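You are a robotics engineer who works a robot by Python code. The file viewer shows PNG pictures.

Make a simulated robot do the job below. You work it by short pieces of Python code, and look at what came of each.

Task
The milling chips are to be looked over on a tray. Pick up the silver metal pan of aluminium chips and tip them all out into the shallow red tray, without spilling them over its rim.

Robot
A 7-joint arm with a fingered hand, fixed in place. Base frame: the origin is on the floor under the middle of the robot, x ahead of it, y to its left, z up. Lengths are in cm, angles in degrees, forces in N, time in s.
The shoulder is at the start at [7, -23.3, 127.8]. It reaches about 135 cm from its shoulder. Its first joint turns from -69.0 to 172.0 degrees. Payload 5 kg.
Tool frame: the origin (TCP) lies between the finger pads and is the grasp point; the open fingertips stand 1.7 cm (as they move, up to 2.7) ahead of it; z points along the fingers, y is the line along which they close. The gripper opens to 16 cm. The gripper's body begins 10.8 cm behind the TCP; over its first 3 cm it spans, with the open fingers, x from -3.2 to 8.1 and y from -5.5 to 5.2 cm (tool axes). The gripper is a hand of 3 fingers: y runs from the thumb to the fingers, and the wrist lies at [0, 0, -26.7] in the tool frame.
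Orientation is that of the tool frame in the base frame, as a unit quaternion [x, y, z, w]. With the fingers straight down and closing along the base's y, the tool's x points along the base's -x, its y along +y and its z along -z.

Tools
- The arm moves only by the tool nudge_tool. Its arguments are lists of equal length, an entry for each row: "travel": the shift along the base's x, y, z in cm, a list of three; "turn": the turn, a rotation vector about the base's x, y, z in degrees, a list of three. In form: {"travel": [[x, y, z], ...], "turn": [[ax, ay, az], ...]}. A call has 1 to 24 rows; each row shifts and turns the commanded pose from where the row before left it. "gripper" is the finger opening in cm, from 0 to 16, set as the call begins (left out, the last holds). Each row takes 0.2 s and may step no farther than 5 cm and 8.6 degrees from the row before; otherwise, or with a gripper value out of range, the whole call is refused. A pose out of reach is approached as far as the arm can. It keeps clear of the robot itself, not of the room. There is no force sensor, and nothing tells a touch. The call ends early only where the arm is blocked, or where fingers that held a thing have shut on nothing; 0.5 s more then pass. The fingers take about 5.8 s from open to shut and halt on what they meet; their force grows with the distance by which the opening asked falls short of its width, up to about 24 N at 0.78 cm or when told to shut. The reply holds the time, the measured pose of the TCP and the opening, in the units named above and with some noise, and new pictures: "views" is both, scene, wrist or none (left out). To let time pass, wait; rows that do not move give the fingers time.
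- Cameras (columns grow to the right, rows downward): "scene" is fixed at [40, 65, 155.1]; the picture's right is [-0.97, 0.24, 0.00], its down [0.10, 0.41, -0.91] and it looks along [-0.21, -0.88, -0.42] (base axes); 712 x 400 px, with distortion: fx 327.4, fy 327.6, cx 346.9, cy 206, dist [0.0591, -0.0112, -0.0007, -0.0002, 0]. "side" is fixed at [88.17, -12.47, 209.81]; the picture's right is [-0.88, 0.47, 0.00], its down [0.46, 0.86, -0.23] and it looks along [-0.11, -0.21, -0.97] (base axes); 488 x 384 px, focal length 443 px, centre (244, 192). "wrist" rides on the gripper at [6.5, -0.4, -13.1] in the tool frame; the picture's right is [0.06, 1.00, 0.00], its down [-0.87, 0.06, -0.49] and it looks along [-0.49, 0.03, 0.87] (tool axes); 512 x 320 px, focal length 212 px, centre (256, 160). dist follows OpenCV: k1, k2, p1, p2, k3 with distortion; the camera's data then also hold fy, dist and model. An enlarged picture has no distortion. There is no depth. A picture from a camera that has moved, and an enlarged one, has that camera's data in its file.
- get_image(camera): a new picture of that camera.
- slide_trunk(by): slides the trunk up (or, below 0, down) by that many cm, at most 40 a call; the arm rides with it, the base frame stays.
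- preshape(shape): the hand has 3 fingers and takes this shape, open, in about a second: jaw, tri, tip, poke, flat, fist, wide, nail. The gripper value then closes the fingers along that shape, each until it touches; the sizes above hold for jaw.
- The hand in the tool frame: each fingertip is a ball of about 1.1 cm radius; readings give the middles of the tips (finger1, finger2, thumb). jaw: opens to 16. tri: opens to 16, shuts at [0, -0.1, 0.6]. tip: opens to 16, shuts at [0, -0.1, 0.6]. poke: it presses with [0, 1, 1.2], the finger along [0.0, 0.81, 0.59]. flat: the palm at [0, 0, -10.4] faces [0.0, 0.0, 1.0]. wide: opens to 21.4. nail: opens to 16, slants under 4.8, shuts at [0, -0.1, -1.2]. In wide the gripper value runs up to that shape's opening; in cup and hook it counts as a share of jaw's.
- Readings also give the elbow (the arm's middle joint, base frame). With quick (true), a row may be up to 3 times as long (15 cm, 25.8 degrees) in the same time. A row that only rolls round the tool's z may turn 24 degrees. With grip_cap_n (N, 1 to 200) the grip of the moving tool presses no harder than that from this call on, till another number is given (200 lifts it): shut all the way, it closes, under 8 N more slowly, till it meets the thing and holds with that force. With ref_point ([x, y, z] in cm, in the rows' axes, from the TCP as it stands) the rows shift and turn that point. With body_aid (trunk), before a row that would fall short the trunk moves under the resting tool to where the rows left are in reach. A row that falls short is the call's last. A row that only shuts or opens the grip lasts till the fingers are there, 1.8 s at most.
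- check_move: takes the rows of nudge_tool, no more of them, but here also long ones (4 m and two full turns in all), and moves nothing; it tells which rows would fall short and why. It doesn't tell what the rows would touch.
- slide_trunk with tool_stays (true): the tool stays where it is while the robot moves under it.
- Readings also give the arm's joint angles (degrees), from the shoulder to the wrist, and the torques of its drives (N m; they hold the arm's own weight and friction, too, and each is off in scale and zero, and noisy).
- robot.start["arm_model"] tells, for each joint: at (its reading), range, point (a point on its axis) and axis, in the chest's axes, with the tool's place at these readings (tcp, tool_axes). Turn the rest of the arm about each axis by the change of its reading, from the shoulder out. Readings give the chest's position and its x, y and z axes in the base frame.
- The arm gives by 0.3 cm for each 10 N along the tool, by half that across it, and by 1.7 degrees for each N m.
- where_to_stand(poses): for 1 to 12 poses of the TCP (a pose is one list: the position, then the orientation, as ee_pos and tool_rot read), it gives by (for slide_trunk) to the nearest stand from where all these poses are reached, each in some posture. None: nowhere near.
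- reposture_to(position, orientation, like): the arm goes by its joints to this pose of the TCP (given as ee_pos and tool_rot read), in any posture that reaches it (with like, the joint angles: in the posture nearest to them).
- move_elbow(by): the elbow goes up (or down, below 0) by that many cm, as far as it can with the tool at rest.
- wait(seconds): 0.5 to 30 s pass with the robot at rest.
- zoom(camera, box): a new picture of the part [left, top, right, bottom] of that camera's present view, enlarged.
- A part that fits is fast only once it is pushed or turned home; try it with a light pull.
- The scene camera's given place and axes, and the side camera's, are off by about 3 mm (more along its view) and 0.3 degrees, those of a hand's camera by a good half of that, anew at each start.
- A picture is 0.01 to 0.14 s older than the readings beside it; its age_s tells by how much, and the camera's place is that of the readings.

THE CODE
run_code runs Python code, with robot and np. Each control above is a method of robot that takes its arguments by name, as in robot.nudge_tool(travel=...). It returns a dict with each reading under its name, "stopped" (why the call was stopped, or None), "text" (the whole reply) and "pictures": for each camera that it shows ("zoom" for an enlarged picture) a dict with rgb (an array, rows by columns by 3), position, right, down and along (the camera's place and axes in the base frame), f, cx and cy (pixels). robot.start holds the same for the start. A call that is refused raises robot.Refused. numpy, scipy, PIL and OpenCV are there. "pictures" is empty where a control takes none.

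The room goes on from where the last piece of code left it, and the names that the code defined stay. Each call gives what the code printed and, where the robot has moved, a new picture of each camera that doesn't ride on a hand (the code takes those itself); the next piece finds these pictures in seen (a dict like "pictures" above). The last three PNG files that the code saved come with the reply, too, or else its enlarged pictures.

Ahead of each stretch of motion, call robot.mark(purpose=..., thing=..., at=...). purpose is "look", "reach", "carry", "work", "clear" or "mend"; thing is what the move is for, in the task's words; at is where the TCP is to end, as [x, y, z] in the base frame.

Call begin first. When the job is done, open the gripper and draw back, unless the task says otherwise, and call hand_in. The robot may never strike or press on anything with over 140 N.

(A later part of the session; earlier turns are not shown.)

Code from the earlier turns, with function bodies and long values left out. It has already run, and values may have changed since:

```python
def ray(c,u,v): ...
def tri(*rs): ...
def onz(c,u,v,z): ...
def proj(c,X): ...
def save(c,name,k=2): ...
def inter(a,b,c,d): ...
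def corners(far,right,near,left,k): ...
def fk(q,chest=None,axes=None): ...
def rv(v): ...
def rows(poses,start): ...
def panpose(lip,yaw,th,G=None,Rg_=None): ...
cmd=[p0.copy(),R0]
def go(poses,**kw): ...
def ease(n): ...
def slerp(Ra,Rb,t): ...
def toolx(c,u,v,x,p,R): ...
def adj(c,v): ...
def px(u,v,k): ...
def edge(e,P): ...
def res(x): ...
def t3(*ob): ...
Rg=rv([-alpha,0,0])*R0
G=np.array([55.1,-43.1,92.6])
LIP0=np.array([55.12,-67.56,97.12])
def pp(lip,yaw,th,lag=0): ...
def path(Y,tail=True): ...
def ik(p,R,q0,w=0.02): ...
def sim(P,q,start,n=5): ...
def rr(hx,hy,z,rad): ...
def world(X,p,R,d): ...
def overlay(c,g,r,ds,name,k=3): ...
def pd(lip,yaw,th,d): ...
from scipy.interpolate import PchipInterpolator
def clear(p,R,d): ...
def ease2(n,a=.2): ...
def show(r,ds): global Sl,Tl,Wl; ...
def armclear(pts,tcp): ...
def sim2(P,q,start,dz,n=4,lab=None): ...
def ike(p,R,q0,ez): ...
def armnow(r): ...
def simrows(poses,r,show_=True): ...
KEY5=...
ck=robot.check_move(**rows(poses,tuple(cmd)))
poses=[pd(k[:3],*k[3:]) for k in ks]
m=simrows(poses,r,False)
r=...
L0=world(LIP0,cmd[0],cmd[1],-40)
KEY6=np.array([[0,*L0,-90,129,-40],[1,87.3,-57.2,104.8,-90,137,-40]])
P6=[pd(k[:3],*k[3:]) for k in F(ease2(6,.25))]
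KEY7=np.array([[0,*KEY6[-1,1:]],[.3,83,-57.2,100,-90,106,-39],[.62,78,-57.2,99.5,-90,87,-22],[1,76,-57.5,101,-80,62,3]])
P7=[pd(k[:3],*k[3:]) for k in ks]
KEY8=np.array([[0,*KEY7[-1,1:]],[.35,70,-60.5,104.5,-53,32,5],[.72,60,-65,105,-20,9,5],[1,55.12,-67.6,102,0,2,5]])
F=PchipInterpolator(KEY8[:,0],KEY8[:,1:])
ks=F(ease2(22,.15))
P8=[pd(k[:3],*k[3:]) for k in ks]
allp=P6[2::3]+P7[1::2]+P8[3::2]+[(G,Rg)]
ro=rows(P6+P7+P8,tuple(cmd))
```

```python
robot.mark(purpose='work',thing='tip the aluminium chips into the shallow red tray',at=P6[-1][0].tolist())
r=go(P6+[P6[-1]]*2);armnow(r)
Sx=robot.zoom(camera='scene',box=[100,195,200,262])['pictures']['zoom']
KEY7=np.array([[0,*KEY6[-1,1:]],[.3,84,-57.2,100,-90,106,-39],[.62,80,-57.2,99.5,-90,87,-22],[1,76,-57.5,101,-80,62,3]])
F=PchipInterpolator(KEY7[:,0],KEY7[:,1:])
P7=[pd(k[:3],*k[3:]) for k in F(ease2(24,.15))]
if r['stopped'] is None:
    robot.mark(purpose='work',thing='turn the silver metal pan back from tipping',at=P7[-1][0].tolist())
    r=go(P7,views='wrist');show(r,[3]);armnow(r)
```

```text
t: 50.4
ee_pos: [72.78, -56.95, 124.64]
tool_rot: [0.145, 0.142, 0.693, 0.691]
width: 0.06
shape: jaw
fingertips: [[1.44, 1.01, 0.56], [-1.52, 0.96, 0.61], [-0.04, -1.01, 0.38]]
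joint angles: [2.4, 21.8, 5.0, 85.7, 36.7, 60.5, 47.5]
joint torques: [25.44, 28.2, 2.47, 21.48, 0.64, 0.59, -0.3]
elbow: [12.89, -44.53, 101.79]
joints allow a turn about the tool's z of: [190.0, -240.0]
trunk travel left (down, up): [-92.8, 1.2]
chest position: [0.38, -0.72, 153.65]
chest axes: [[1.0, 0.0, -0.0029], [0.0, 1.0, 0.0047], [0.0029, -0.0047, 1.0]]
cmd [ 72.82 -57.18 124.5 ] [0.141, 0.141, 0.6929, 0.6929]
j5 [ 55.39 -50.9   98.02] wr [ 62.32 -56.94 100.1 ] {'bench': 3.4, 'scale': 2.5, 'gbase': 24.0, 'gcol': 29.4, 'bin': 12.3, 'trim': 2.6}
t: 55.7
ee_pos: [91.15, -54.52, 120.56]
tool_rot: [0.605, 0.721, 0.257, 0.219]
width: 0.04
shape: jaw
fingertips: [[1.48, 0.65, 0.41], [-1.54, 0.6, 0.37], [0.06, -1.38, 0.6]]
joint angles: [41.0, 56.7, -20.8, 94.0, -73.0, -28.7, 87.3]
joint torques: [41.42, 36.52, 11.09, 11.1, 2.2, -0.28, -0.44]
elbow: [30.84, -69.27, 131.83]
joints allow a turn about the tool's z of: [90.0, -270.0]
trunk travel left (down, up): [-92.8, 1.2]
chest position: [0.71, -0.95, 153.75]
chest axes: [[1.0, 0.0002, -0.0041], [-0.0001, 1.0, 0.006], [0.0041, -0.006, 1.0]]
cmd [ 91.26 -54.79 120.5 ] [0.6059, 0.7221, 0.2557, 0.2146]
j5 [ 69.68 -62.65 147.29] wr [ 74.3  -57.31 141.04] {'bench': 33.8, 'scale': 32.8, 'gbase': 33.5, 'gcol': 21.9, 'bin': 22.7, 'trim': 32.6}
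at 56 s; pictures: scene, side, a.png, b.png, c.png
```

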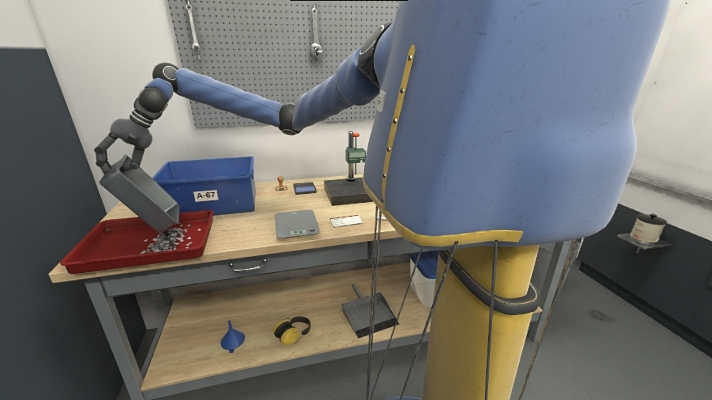

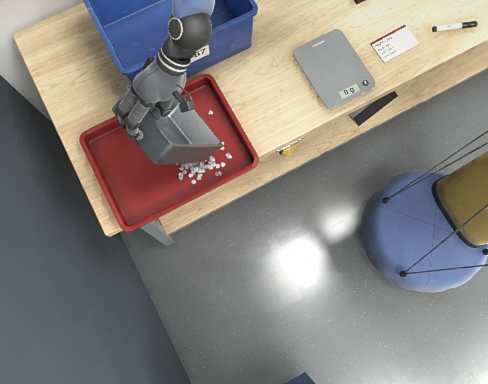

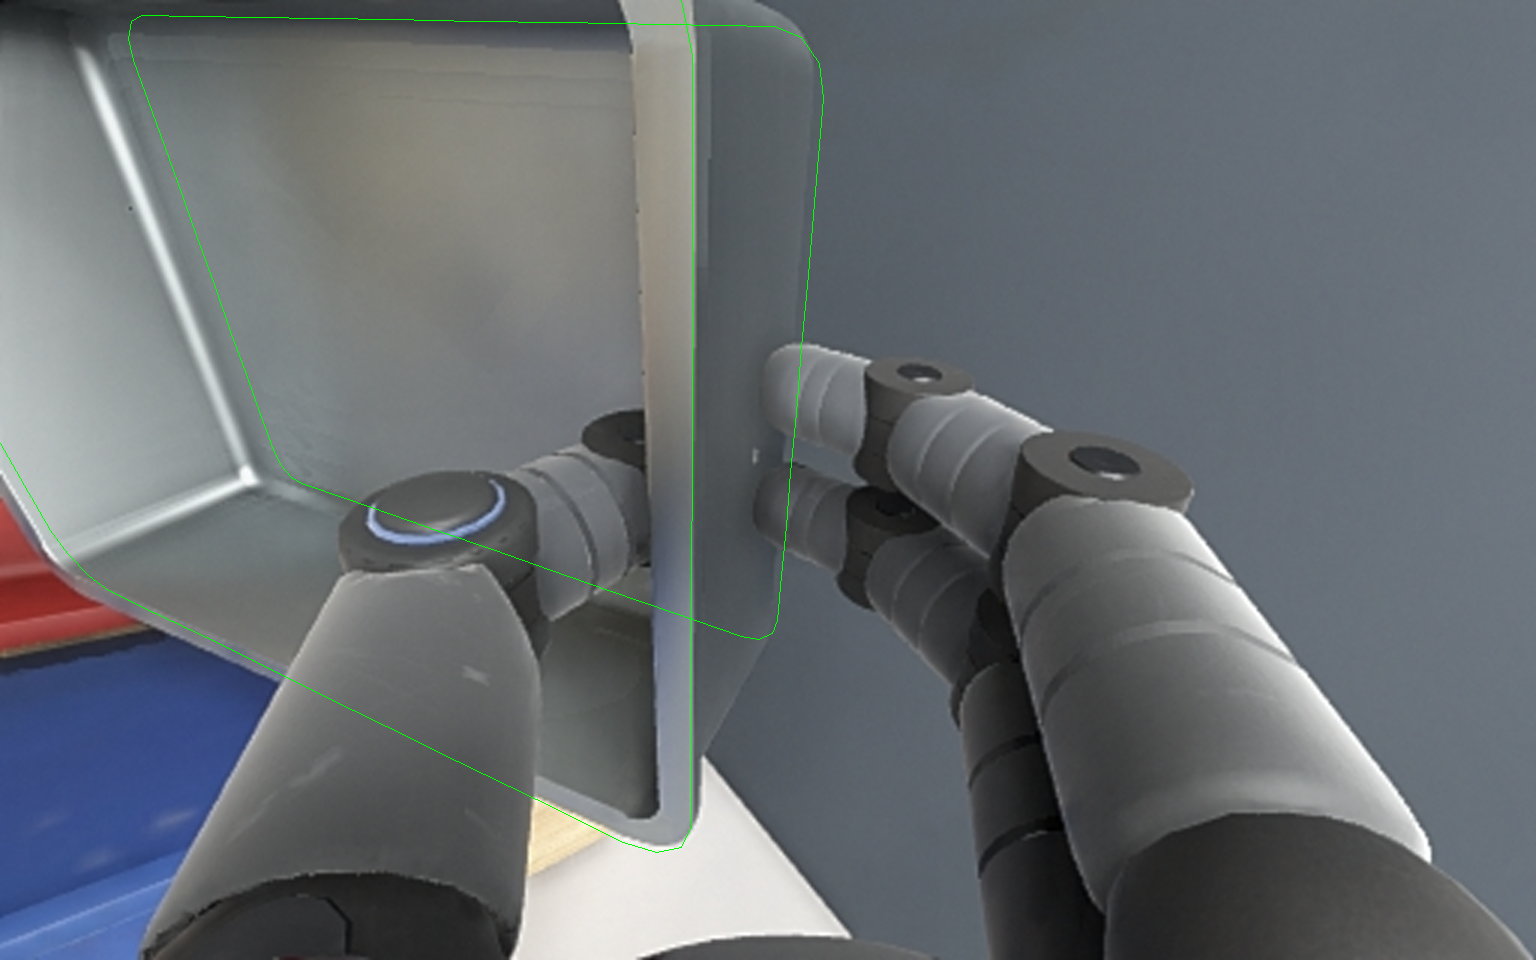

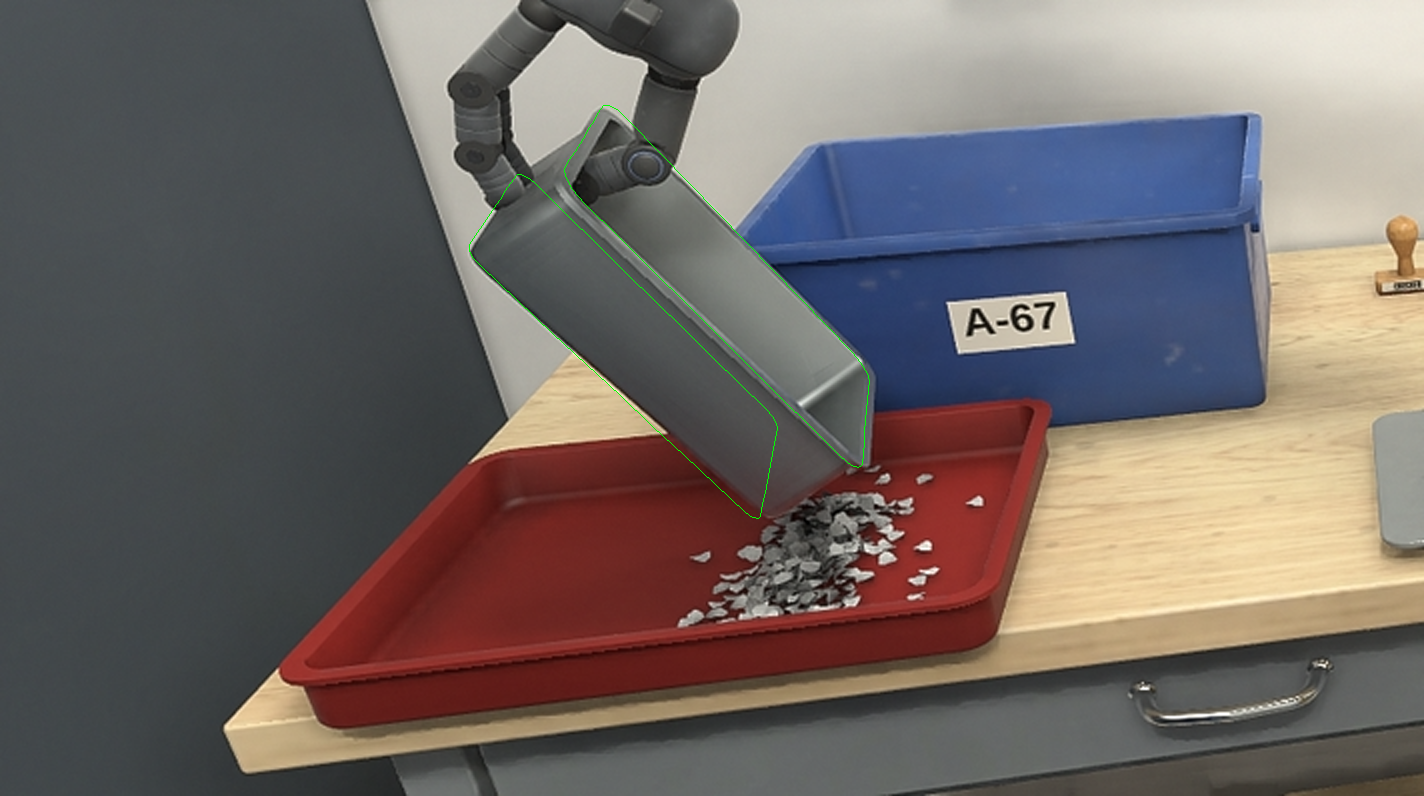

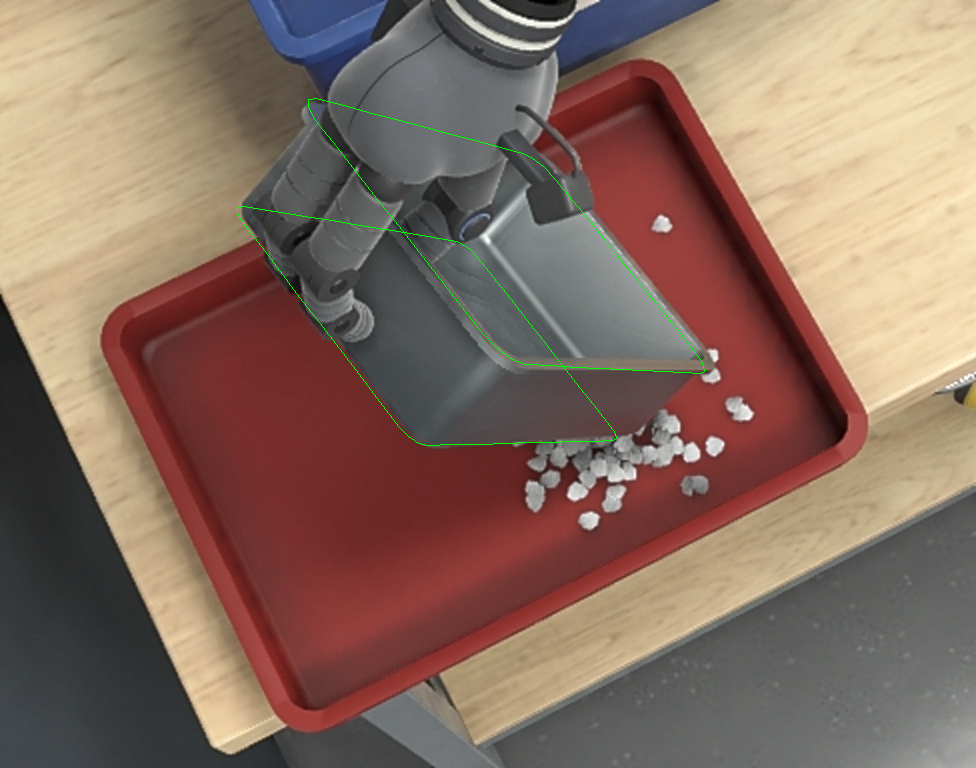

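```python
KEY8=np.array([[0,*KEY7[-1,1:]],[.33,70,-60.5,104.8,-53,32,5],[.66,60,-65,105.3,-20,9,5],[.86,55,-67.8,103,-3,1.5,5],[1,54.5,-68.3,99.8,0,0,5]])
F=PchipInterpolator(KEY8[:,0],KEY8[:,1:])
ks=F(ease2(24,.15));P8=[pd(k[:3],*k[3:]) for k in ks]
print(np.min([clear(*p,k[5]+2) for p,k in zip(P8,ks)],axis=0),simrows(P8,r,False))
END=pd([54.5,-68.3,97.12],0,0,5)
ck=robot.check_move(**rows(P8,tuple(cmd)));print(ck['text'])
if ck['text'].startswith('every'):
    robot.mark(purpose='carry',thing='empty silver metal pan',at=END[0].tolist())
    r=go(P8,views='wrist');Wl=r['pictures']['wrist'];overlay(Wl,2,r,[5],'a.png')
    Sl=robot.zoom(camera='scene',box=[190,185,290,265])['pictures']['zoom'];overlay(Sl,0,r,[5],'b.png',2)
    Tl=robot.zoom(camera='side',box=[150,40,345,200])['pictures']['zoom'];overlay(Tl,1,r,[5],'c.png',2)
```

```text
[6.34 2.42 1.56] 10.6
every row is in reach
fingertips at the last pose, as now bent (base frame): [[52.8, -43.2, 94.8], [55.8, -43.2, 94.8], [54.3, -45.1, 95.4]]
t: 61.0
ee_pos: [54.4, -43.62, 95.48]
tool_rot: [0.001, 0.976, -0.216, 0.0]
width: 0.06
shape: jaw
fingertips: [[1.52, 0.81, 0.43], [-1.49, 0.8, 0.39], [0.01, -1.26, 0.54]]
joint angles: [94.3, 45.3, -133.9, 120.2, -77.6, -24.3, 77.2]
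joint torques: [42.57, -4.2, 4.94, 6.52, -2.26, -0.44, -0.35]
elbow: [48.6, -61.58, 154.47]
joints allow a turn about the tool's z of: [90.0, -250.0]
trunk travel left (down, up): [-92.8, 1.2]
chest position: [0.59, -0.76, 153.75]
chest axes: [[1.0, 0.0, -0.0043], [0.0, 1.0, 0.0046], [0.0043, -0.0046, 1.0]]
cmd [ 54.48 -43.79  95.26] [-0.0, 0.9763, -0.2164, 0.0]
at 61 s; pictures: scene, side, a.png, b.png, c.png
```

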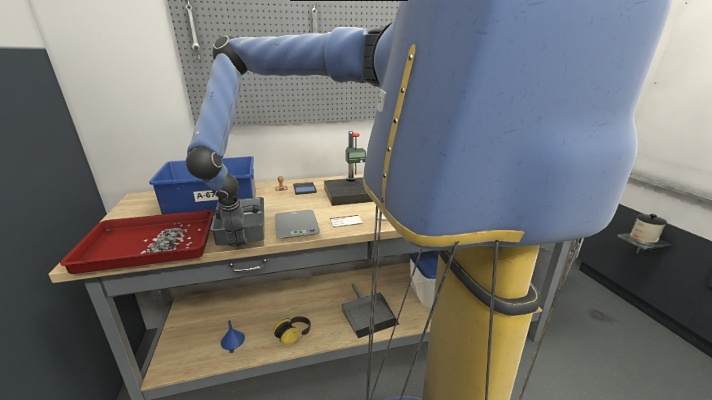

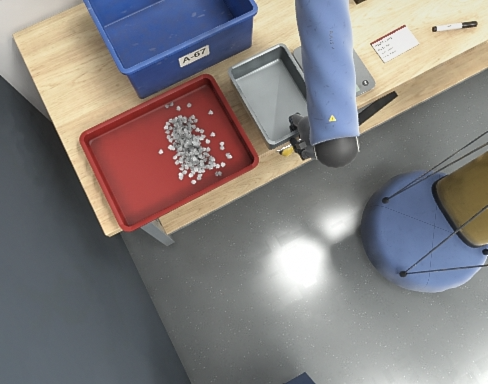

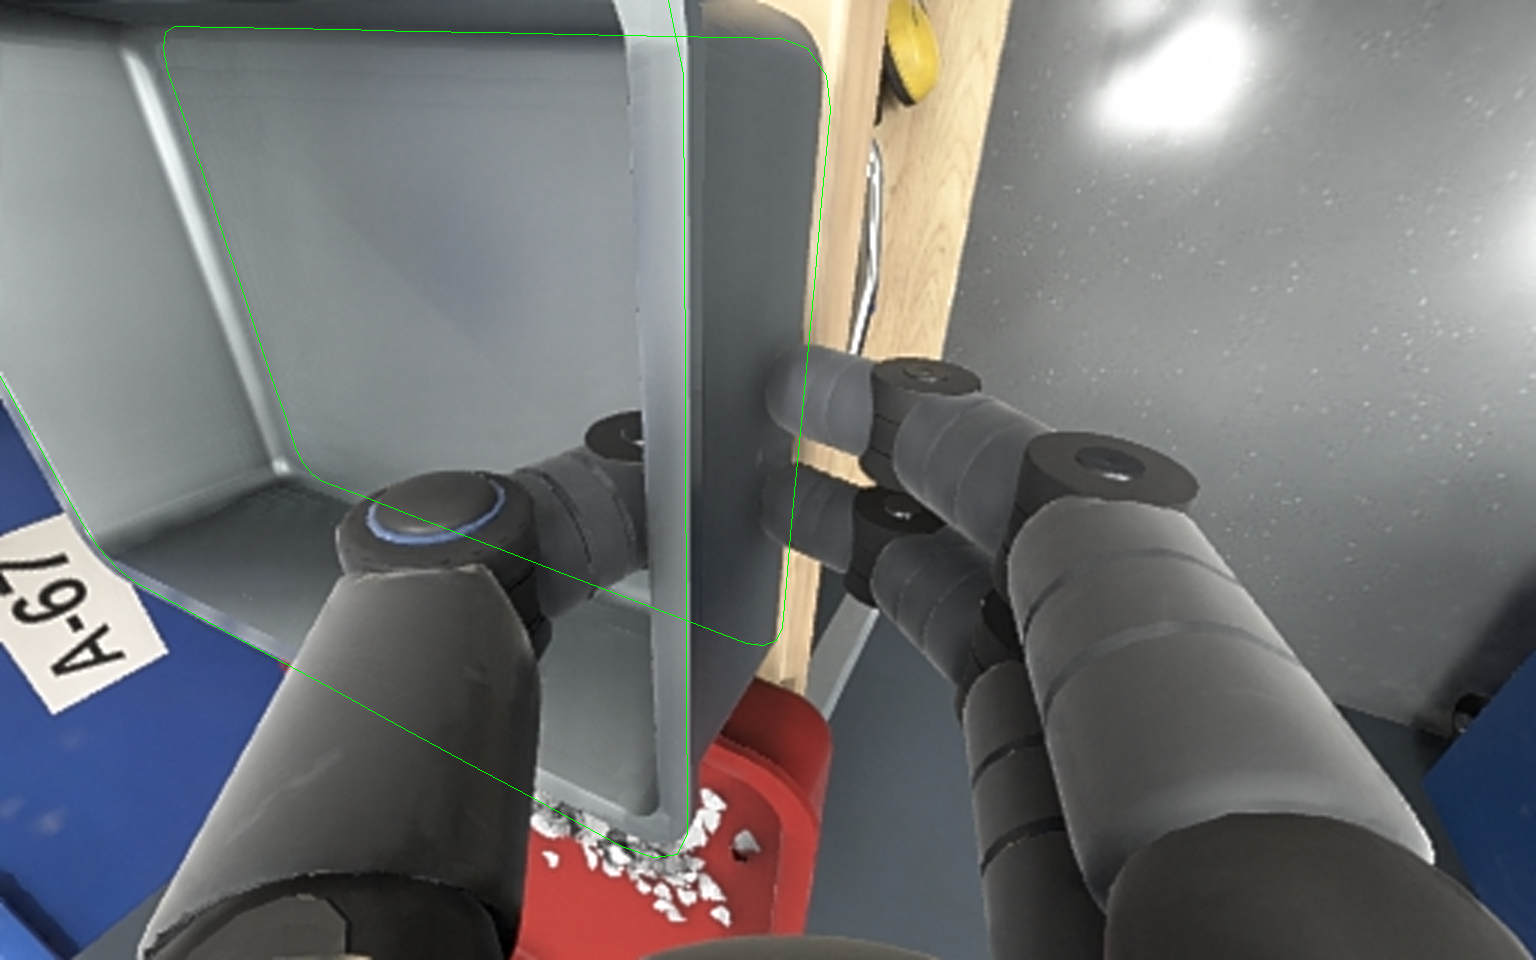

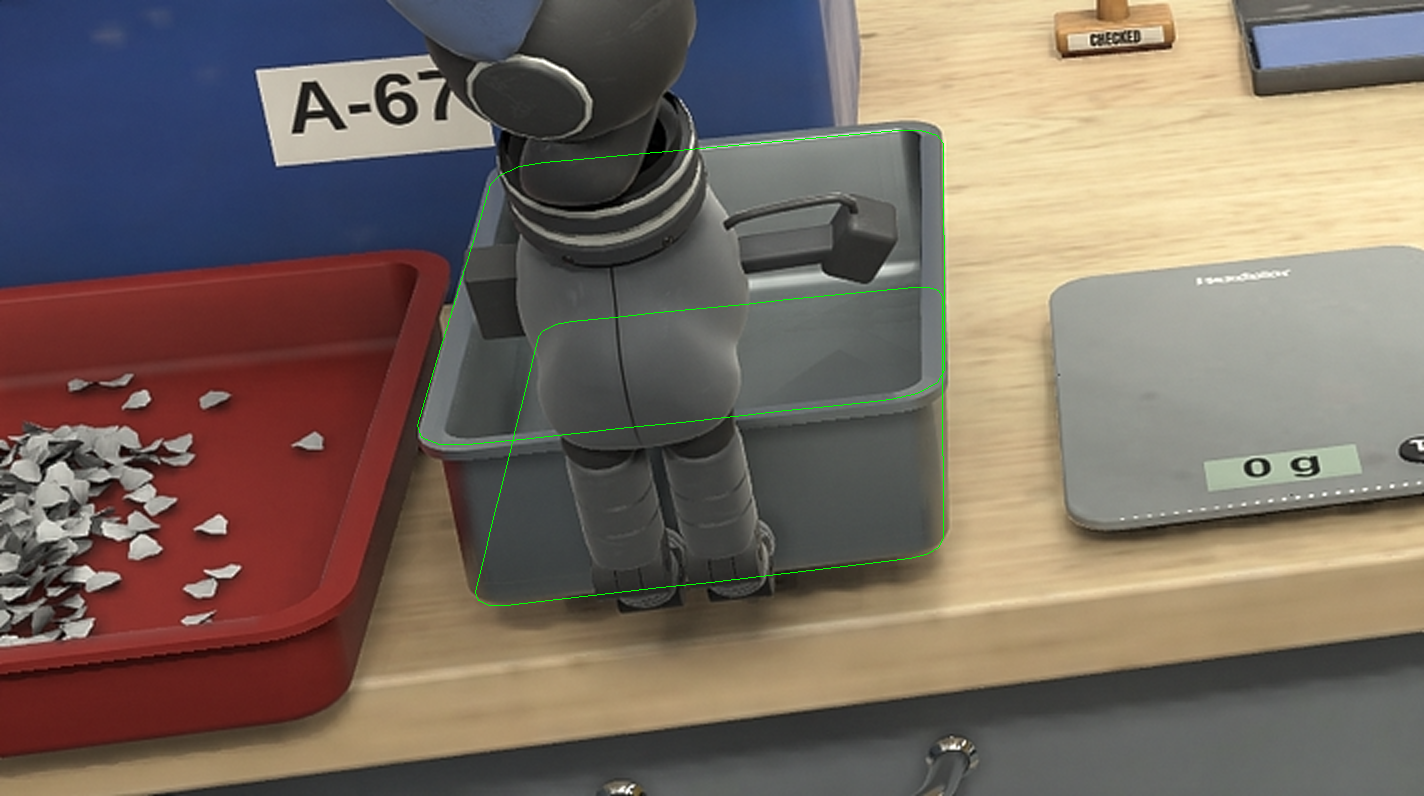

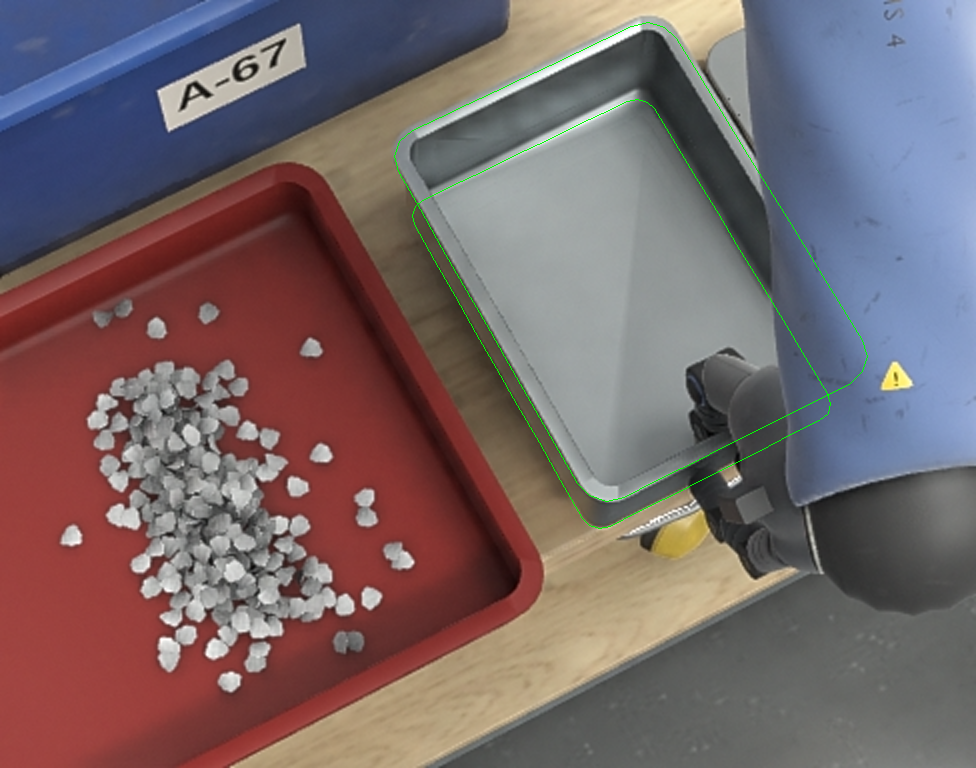

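```python
pa,Ra=cmd[0].copy(),cmd[1]
pe=pa+[0,0,-2.9];Re=rv([1,0,0])*Ra
robot.mark(purpose='carry',thing='empty silver metal pan',at=pe.tolist())
r=go([(pa+(pe-pa)*t,slerp(Ra,Re,t)) for t in (.2,.5,.75,.92,1)])
if r['stopped'] is None:
    OUT=np.array([54.5,-33,114.])
    robot.mark(purpose='clear',thing='empty silver metal pan',at=OUT.tolist())
    r=go([(pe,Re)],gripper=4.5,views='wrist');save(r['pictures']['wrist'],'a.png',2)
    save(robot.zoom(camera='scene',box=[190,185,290,265])['pictures']['zoom'],'b.png',2)
```

```text
t: 62.3
ee_pos: [54.4, -43.63, 92.62]
tool_rot: [0.003, 0.978, -0.209, 0.002]
width: 0.05
shape: jaw
fingertips: [[1.52, 0.81, 0.43], [-1.54, 0.75, 0.48], [0.01, -1.26, 0.54]]
joint angles: [91.7, 45.3, -133.7, 118.0, -75.1, -26.0, 75.4]
joint torques: [41.0, -3.64, 4.78, 6.43, -1.77, -0.58, -0.29]
elbow: [48.4, -61.54, 152.58]
joints allow a turn about the tool's z of: [100.0, -240.0]
trunk travel left (down, up): [-92.8, 1.2]
chest position: [0.56, -0.78, 153.76]
chest axes: [[1.0, 0.0, -0.0041], [0.0, 1.0, 0.0048], [0.0041, -0.0048, 1.0]]
cmd [ 54.48 -43.79  92.36] [-0.0, 0.9781, -0.2079, 0.0]
t: 63.9
ee_pos: [54.49, -43.57, 92.66]
tool_rot: [0.001, 0.978, -0.208, 0.001]
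width: 4.52
shape: jaw
fingertips: [[1.48, 3.22, 0.62], [-1.52, 3.28, 0.67], [0.05, -3.43, 0.56]]
joint angles: [91.6, 45.4, -133.7, 117.9, -75.1, -25.9, 75.2]
joint torques: [40.83, -3.04, 4.65, 6.63, -1.45, -0.37, -0.38]
elbow: [48.57, -61.54, 152.52]
joints allow a turn about the tool's z of: [100.0, -240.0]
trunk travel left (down, up): [-92.8, 1.2]
chest position: [0.56, -0.76, 153.76]
chest axes: [[1.0, 0.0, -0.0041], [0.0, 1.0, 0.0046], [0.0041, -0.0046, 1.0]]
cmd [ 54.48 -43.79  92.36] [-0.0, 0.9781, -0.2079, 0.0]
at 64 s; pictures: scene, side, a.png, b.png
```

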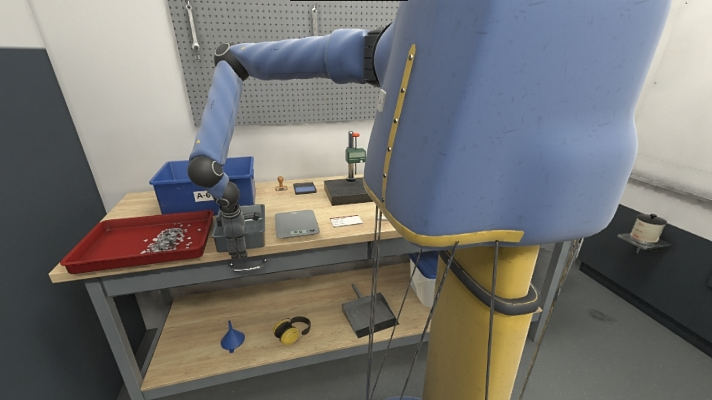

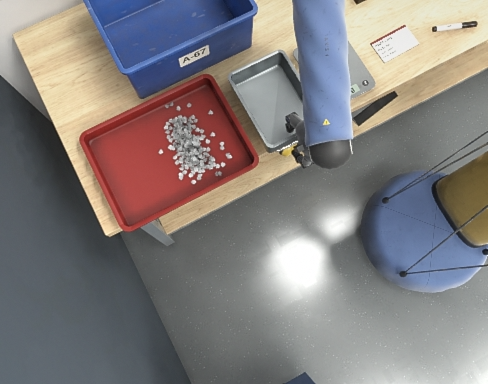

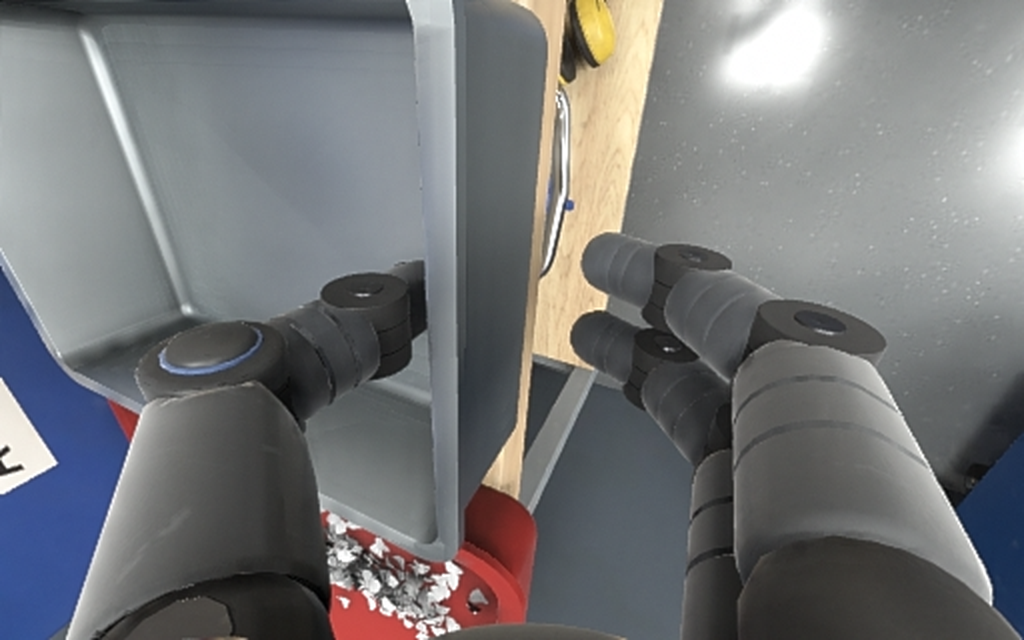

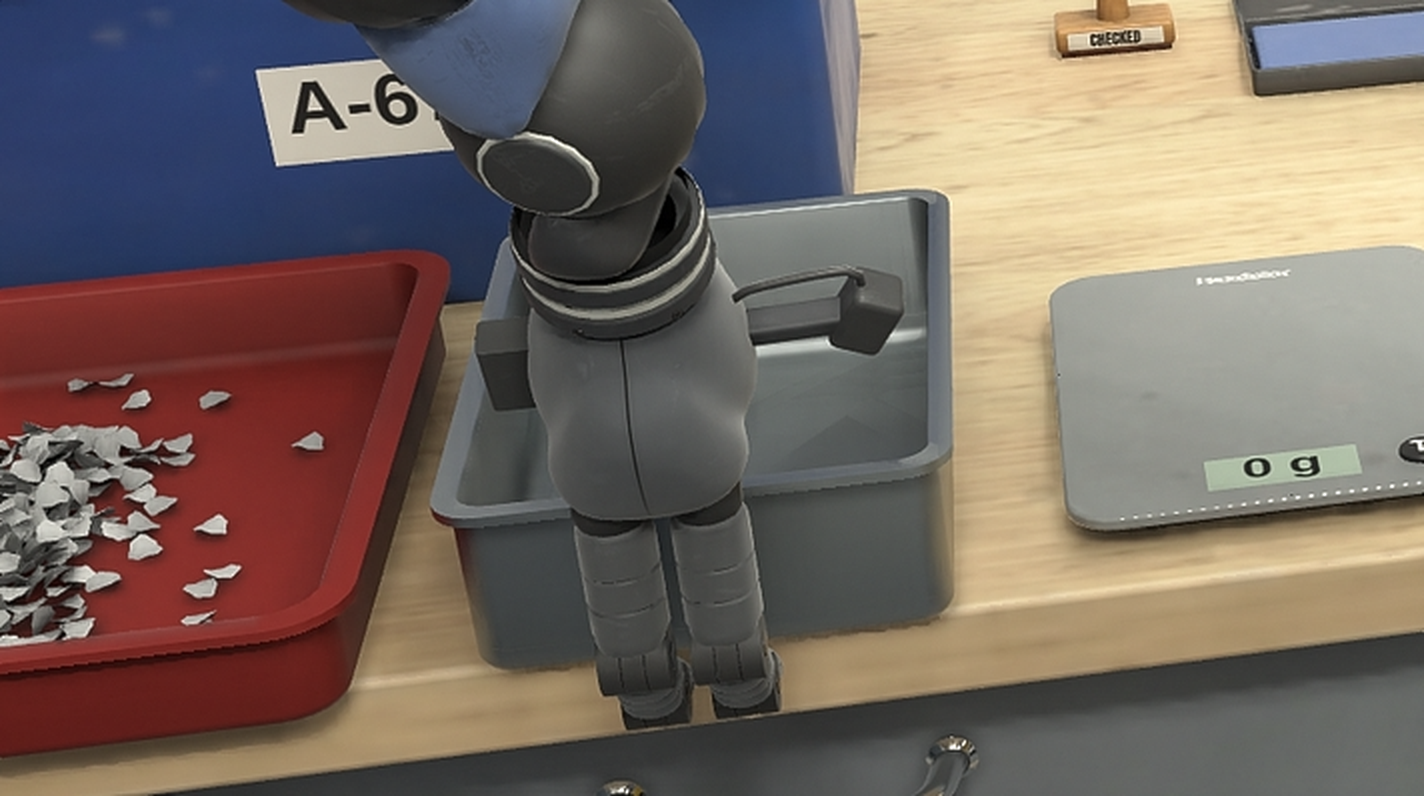

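```python
pa,Ra=cmd[0].copy(),cmd[1];OUT=np.array([57,-33,115.])
C1=pa+[0,0,10];C2=pa+[0,0,17]
poses=[((1-t)**3*pa+3*t*(1-t)**2*C1+3*t*t*(1-t)*C2+t**3*OUT,slerp(Ra,rv([12,0,0])*Ra,t)) for t in ease2(18,.25)]
ck=robot.check_move(**rows(poses,tuple(cmd)));print(ck['text'])
if ck['text'].startswith('every'):
    robot.mark(purpose='clear',thing='empty silver metal pan',at=OUT.tolist())
    r=go(poses,gripper=16,views='wrist');save(r['pictures']['wrist'],'a.png',3)
    save(robot.zoom(camera='scene',box=[40,180,400,400])['pictures']['zoom'],'b.png',2)
    save(robot.zoom(camera='side',box=[50,20,360,270])['pictures']['zoom'],'c.png',3)
```

```text
every row is in reach
fingertips at the last pose, as now bent (base frame): [[55.4, -29.8, 113.9], [58.4, -29.7, 113.9], [56.9, -36.3, 115.4]]
t: 68.1
ee_pos: [56.97, -32.81, 115.16]
tool_rot: [-0.001, 0.994, -0.106, 0.002]
width: 15.82
shape: jaw
fingertips: [[1.54, 8.97, 0.6], [-1.52, 8.94, 0.6], [-0.05, -9.19, 0.5]]
joint angles: [114.0, 46.4, -126.2, 130.6, -77.7, -1.9, 79.2]
joint torques: [39.26, -13.63, 6.14, 1.82, -0.84, -0.22, -0.31]
elbow: [45.5, -61.92, 168.15]
joints allow a turn about the tool's z of: [90.0, -250.0]
trunk travel left (down, up): [-92.8, 1.2]
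chest position: [0.56, -0.82, 153.72]
chest axes: [[1.0, 0.0001, -0.0039], [-0.0001, 1.0, 0.0044], [0.0039, -0.0044, 1.0]]
cmd [ 57. -33. 115.] [-0.0, 0.9945, -0.1045, 0.0]
at 68 s; pictures: scene, side, a.png, b.png, c.png
```

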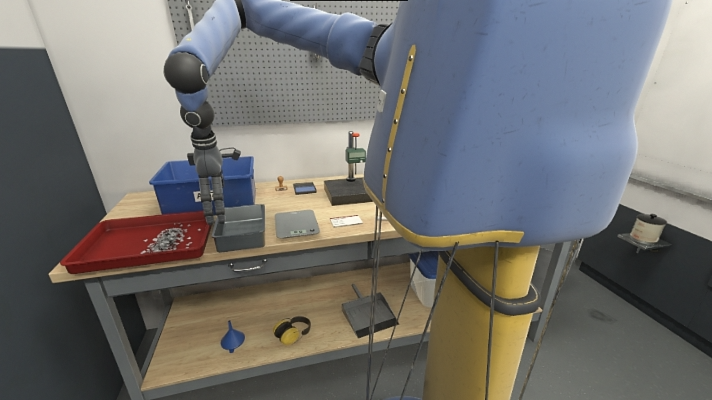

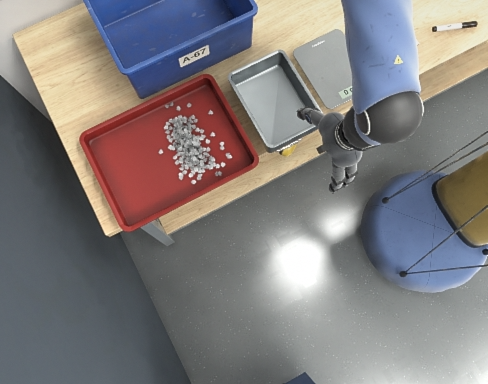

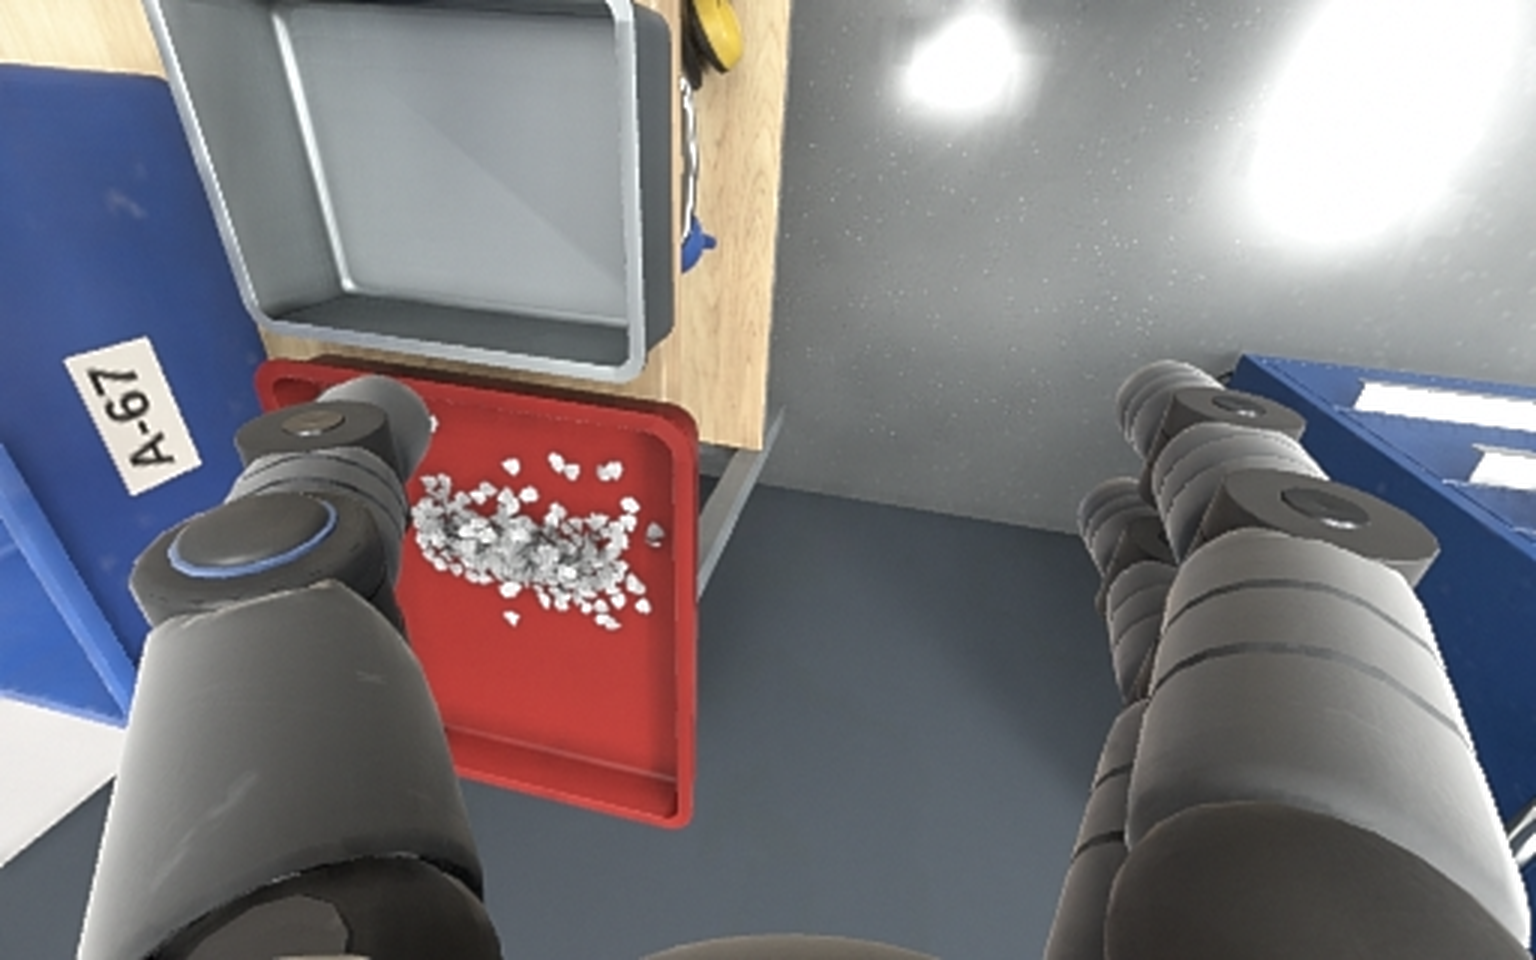

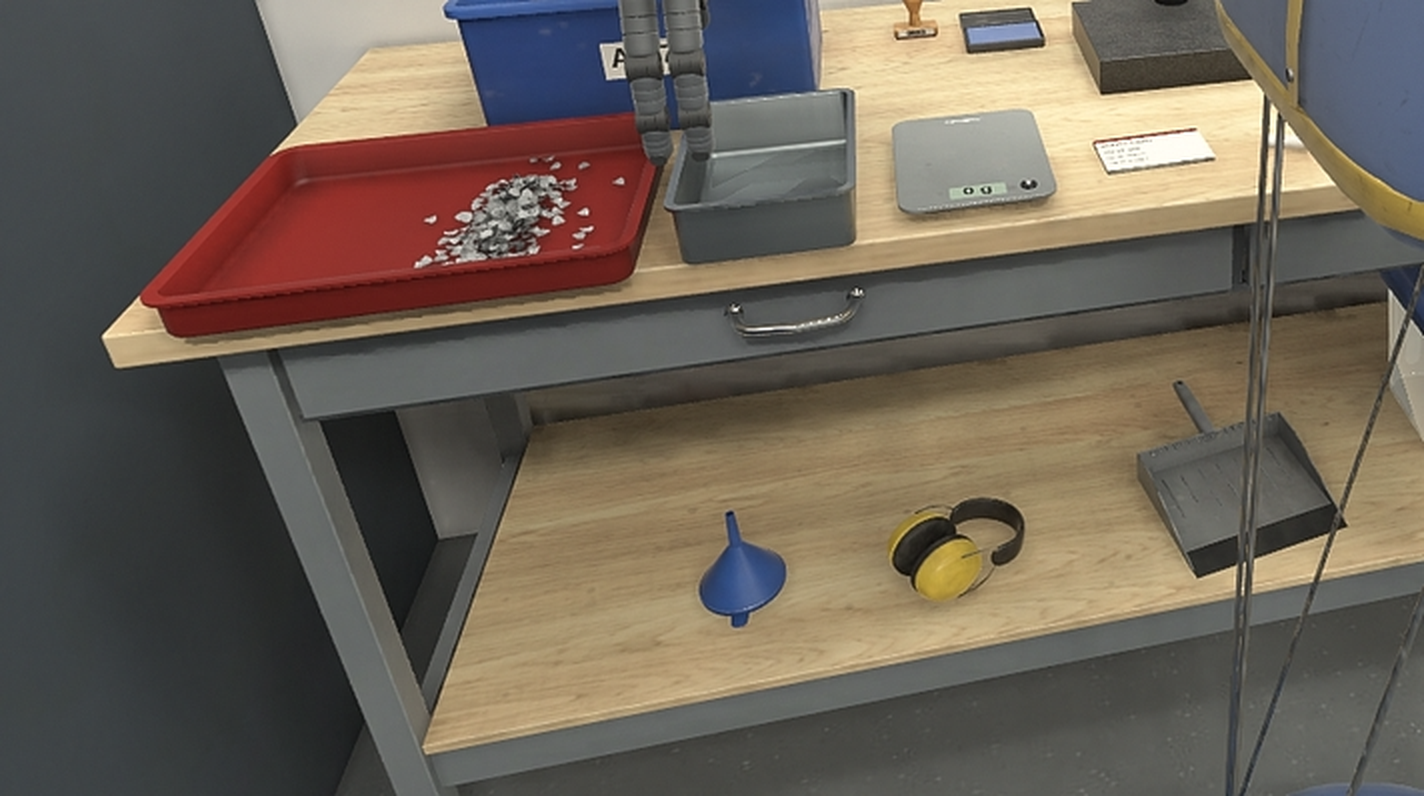

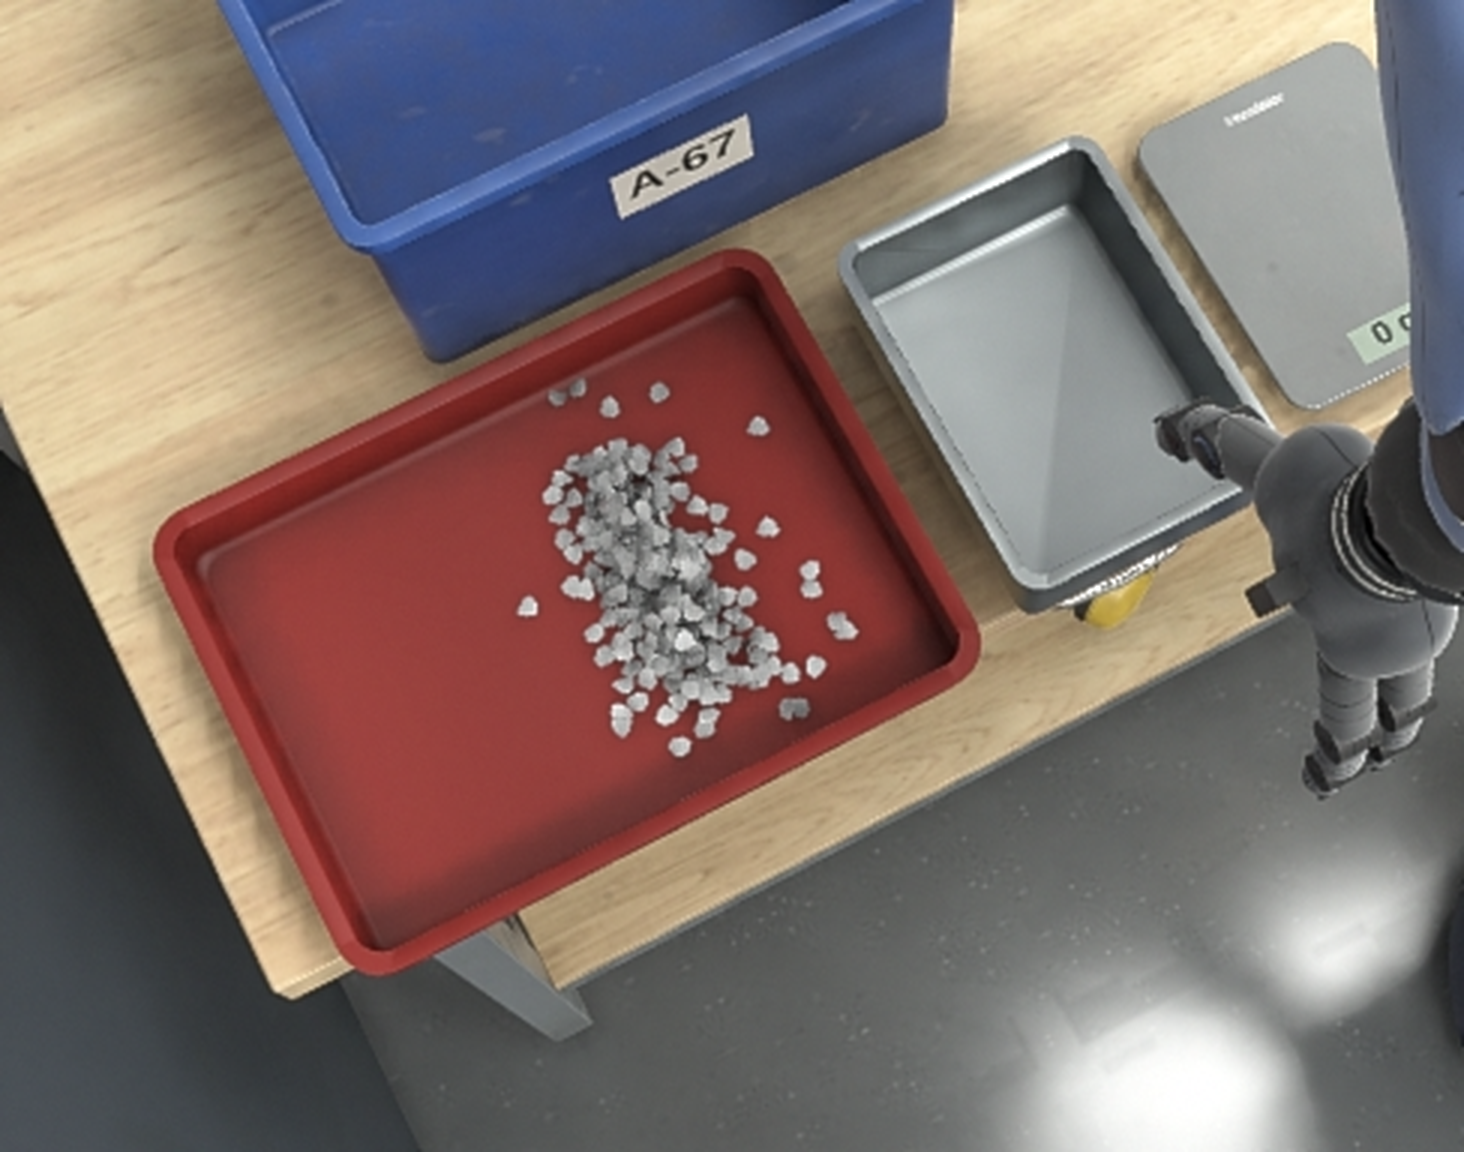

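Request:
hand_in()

```text
Handed in.
```

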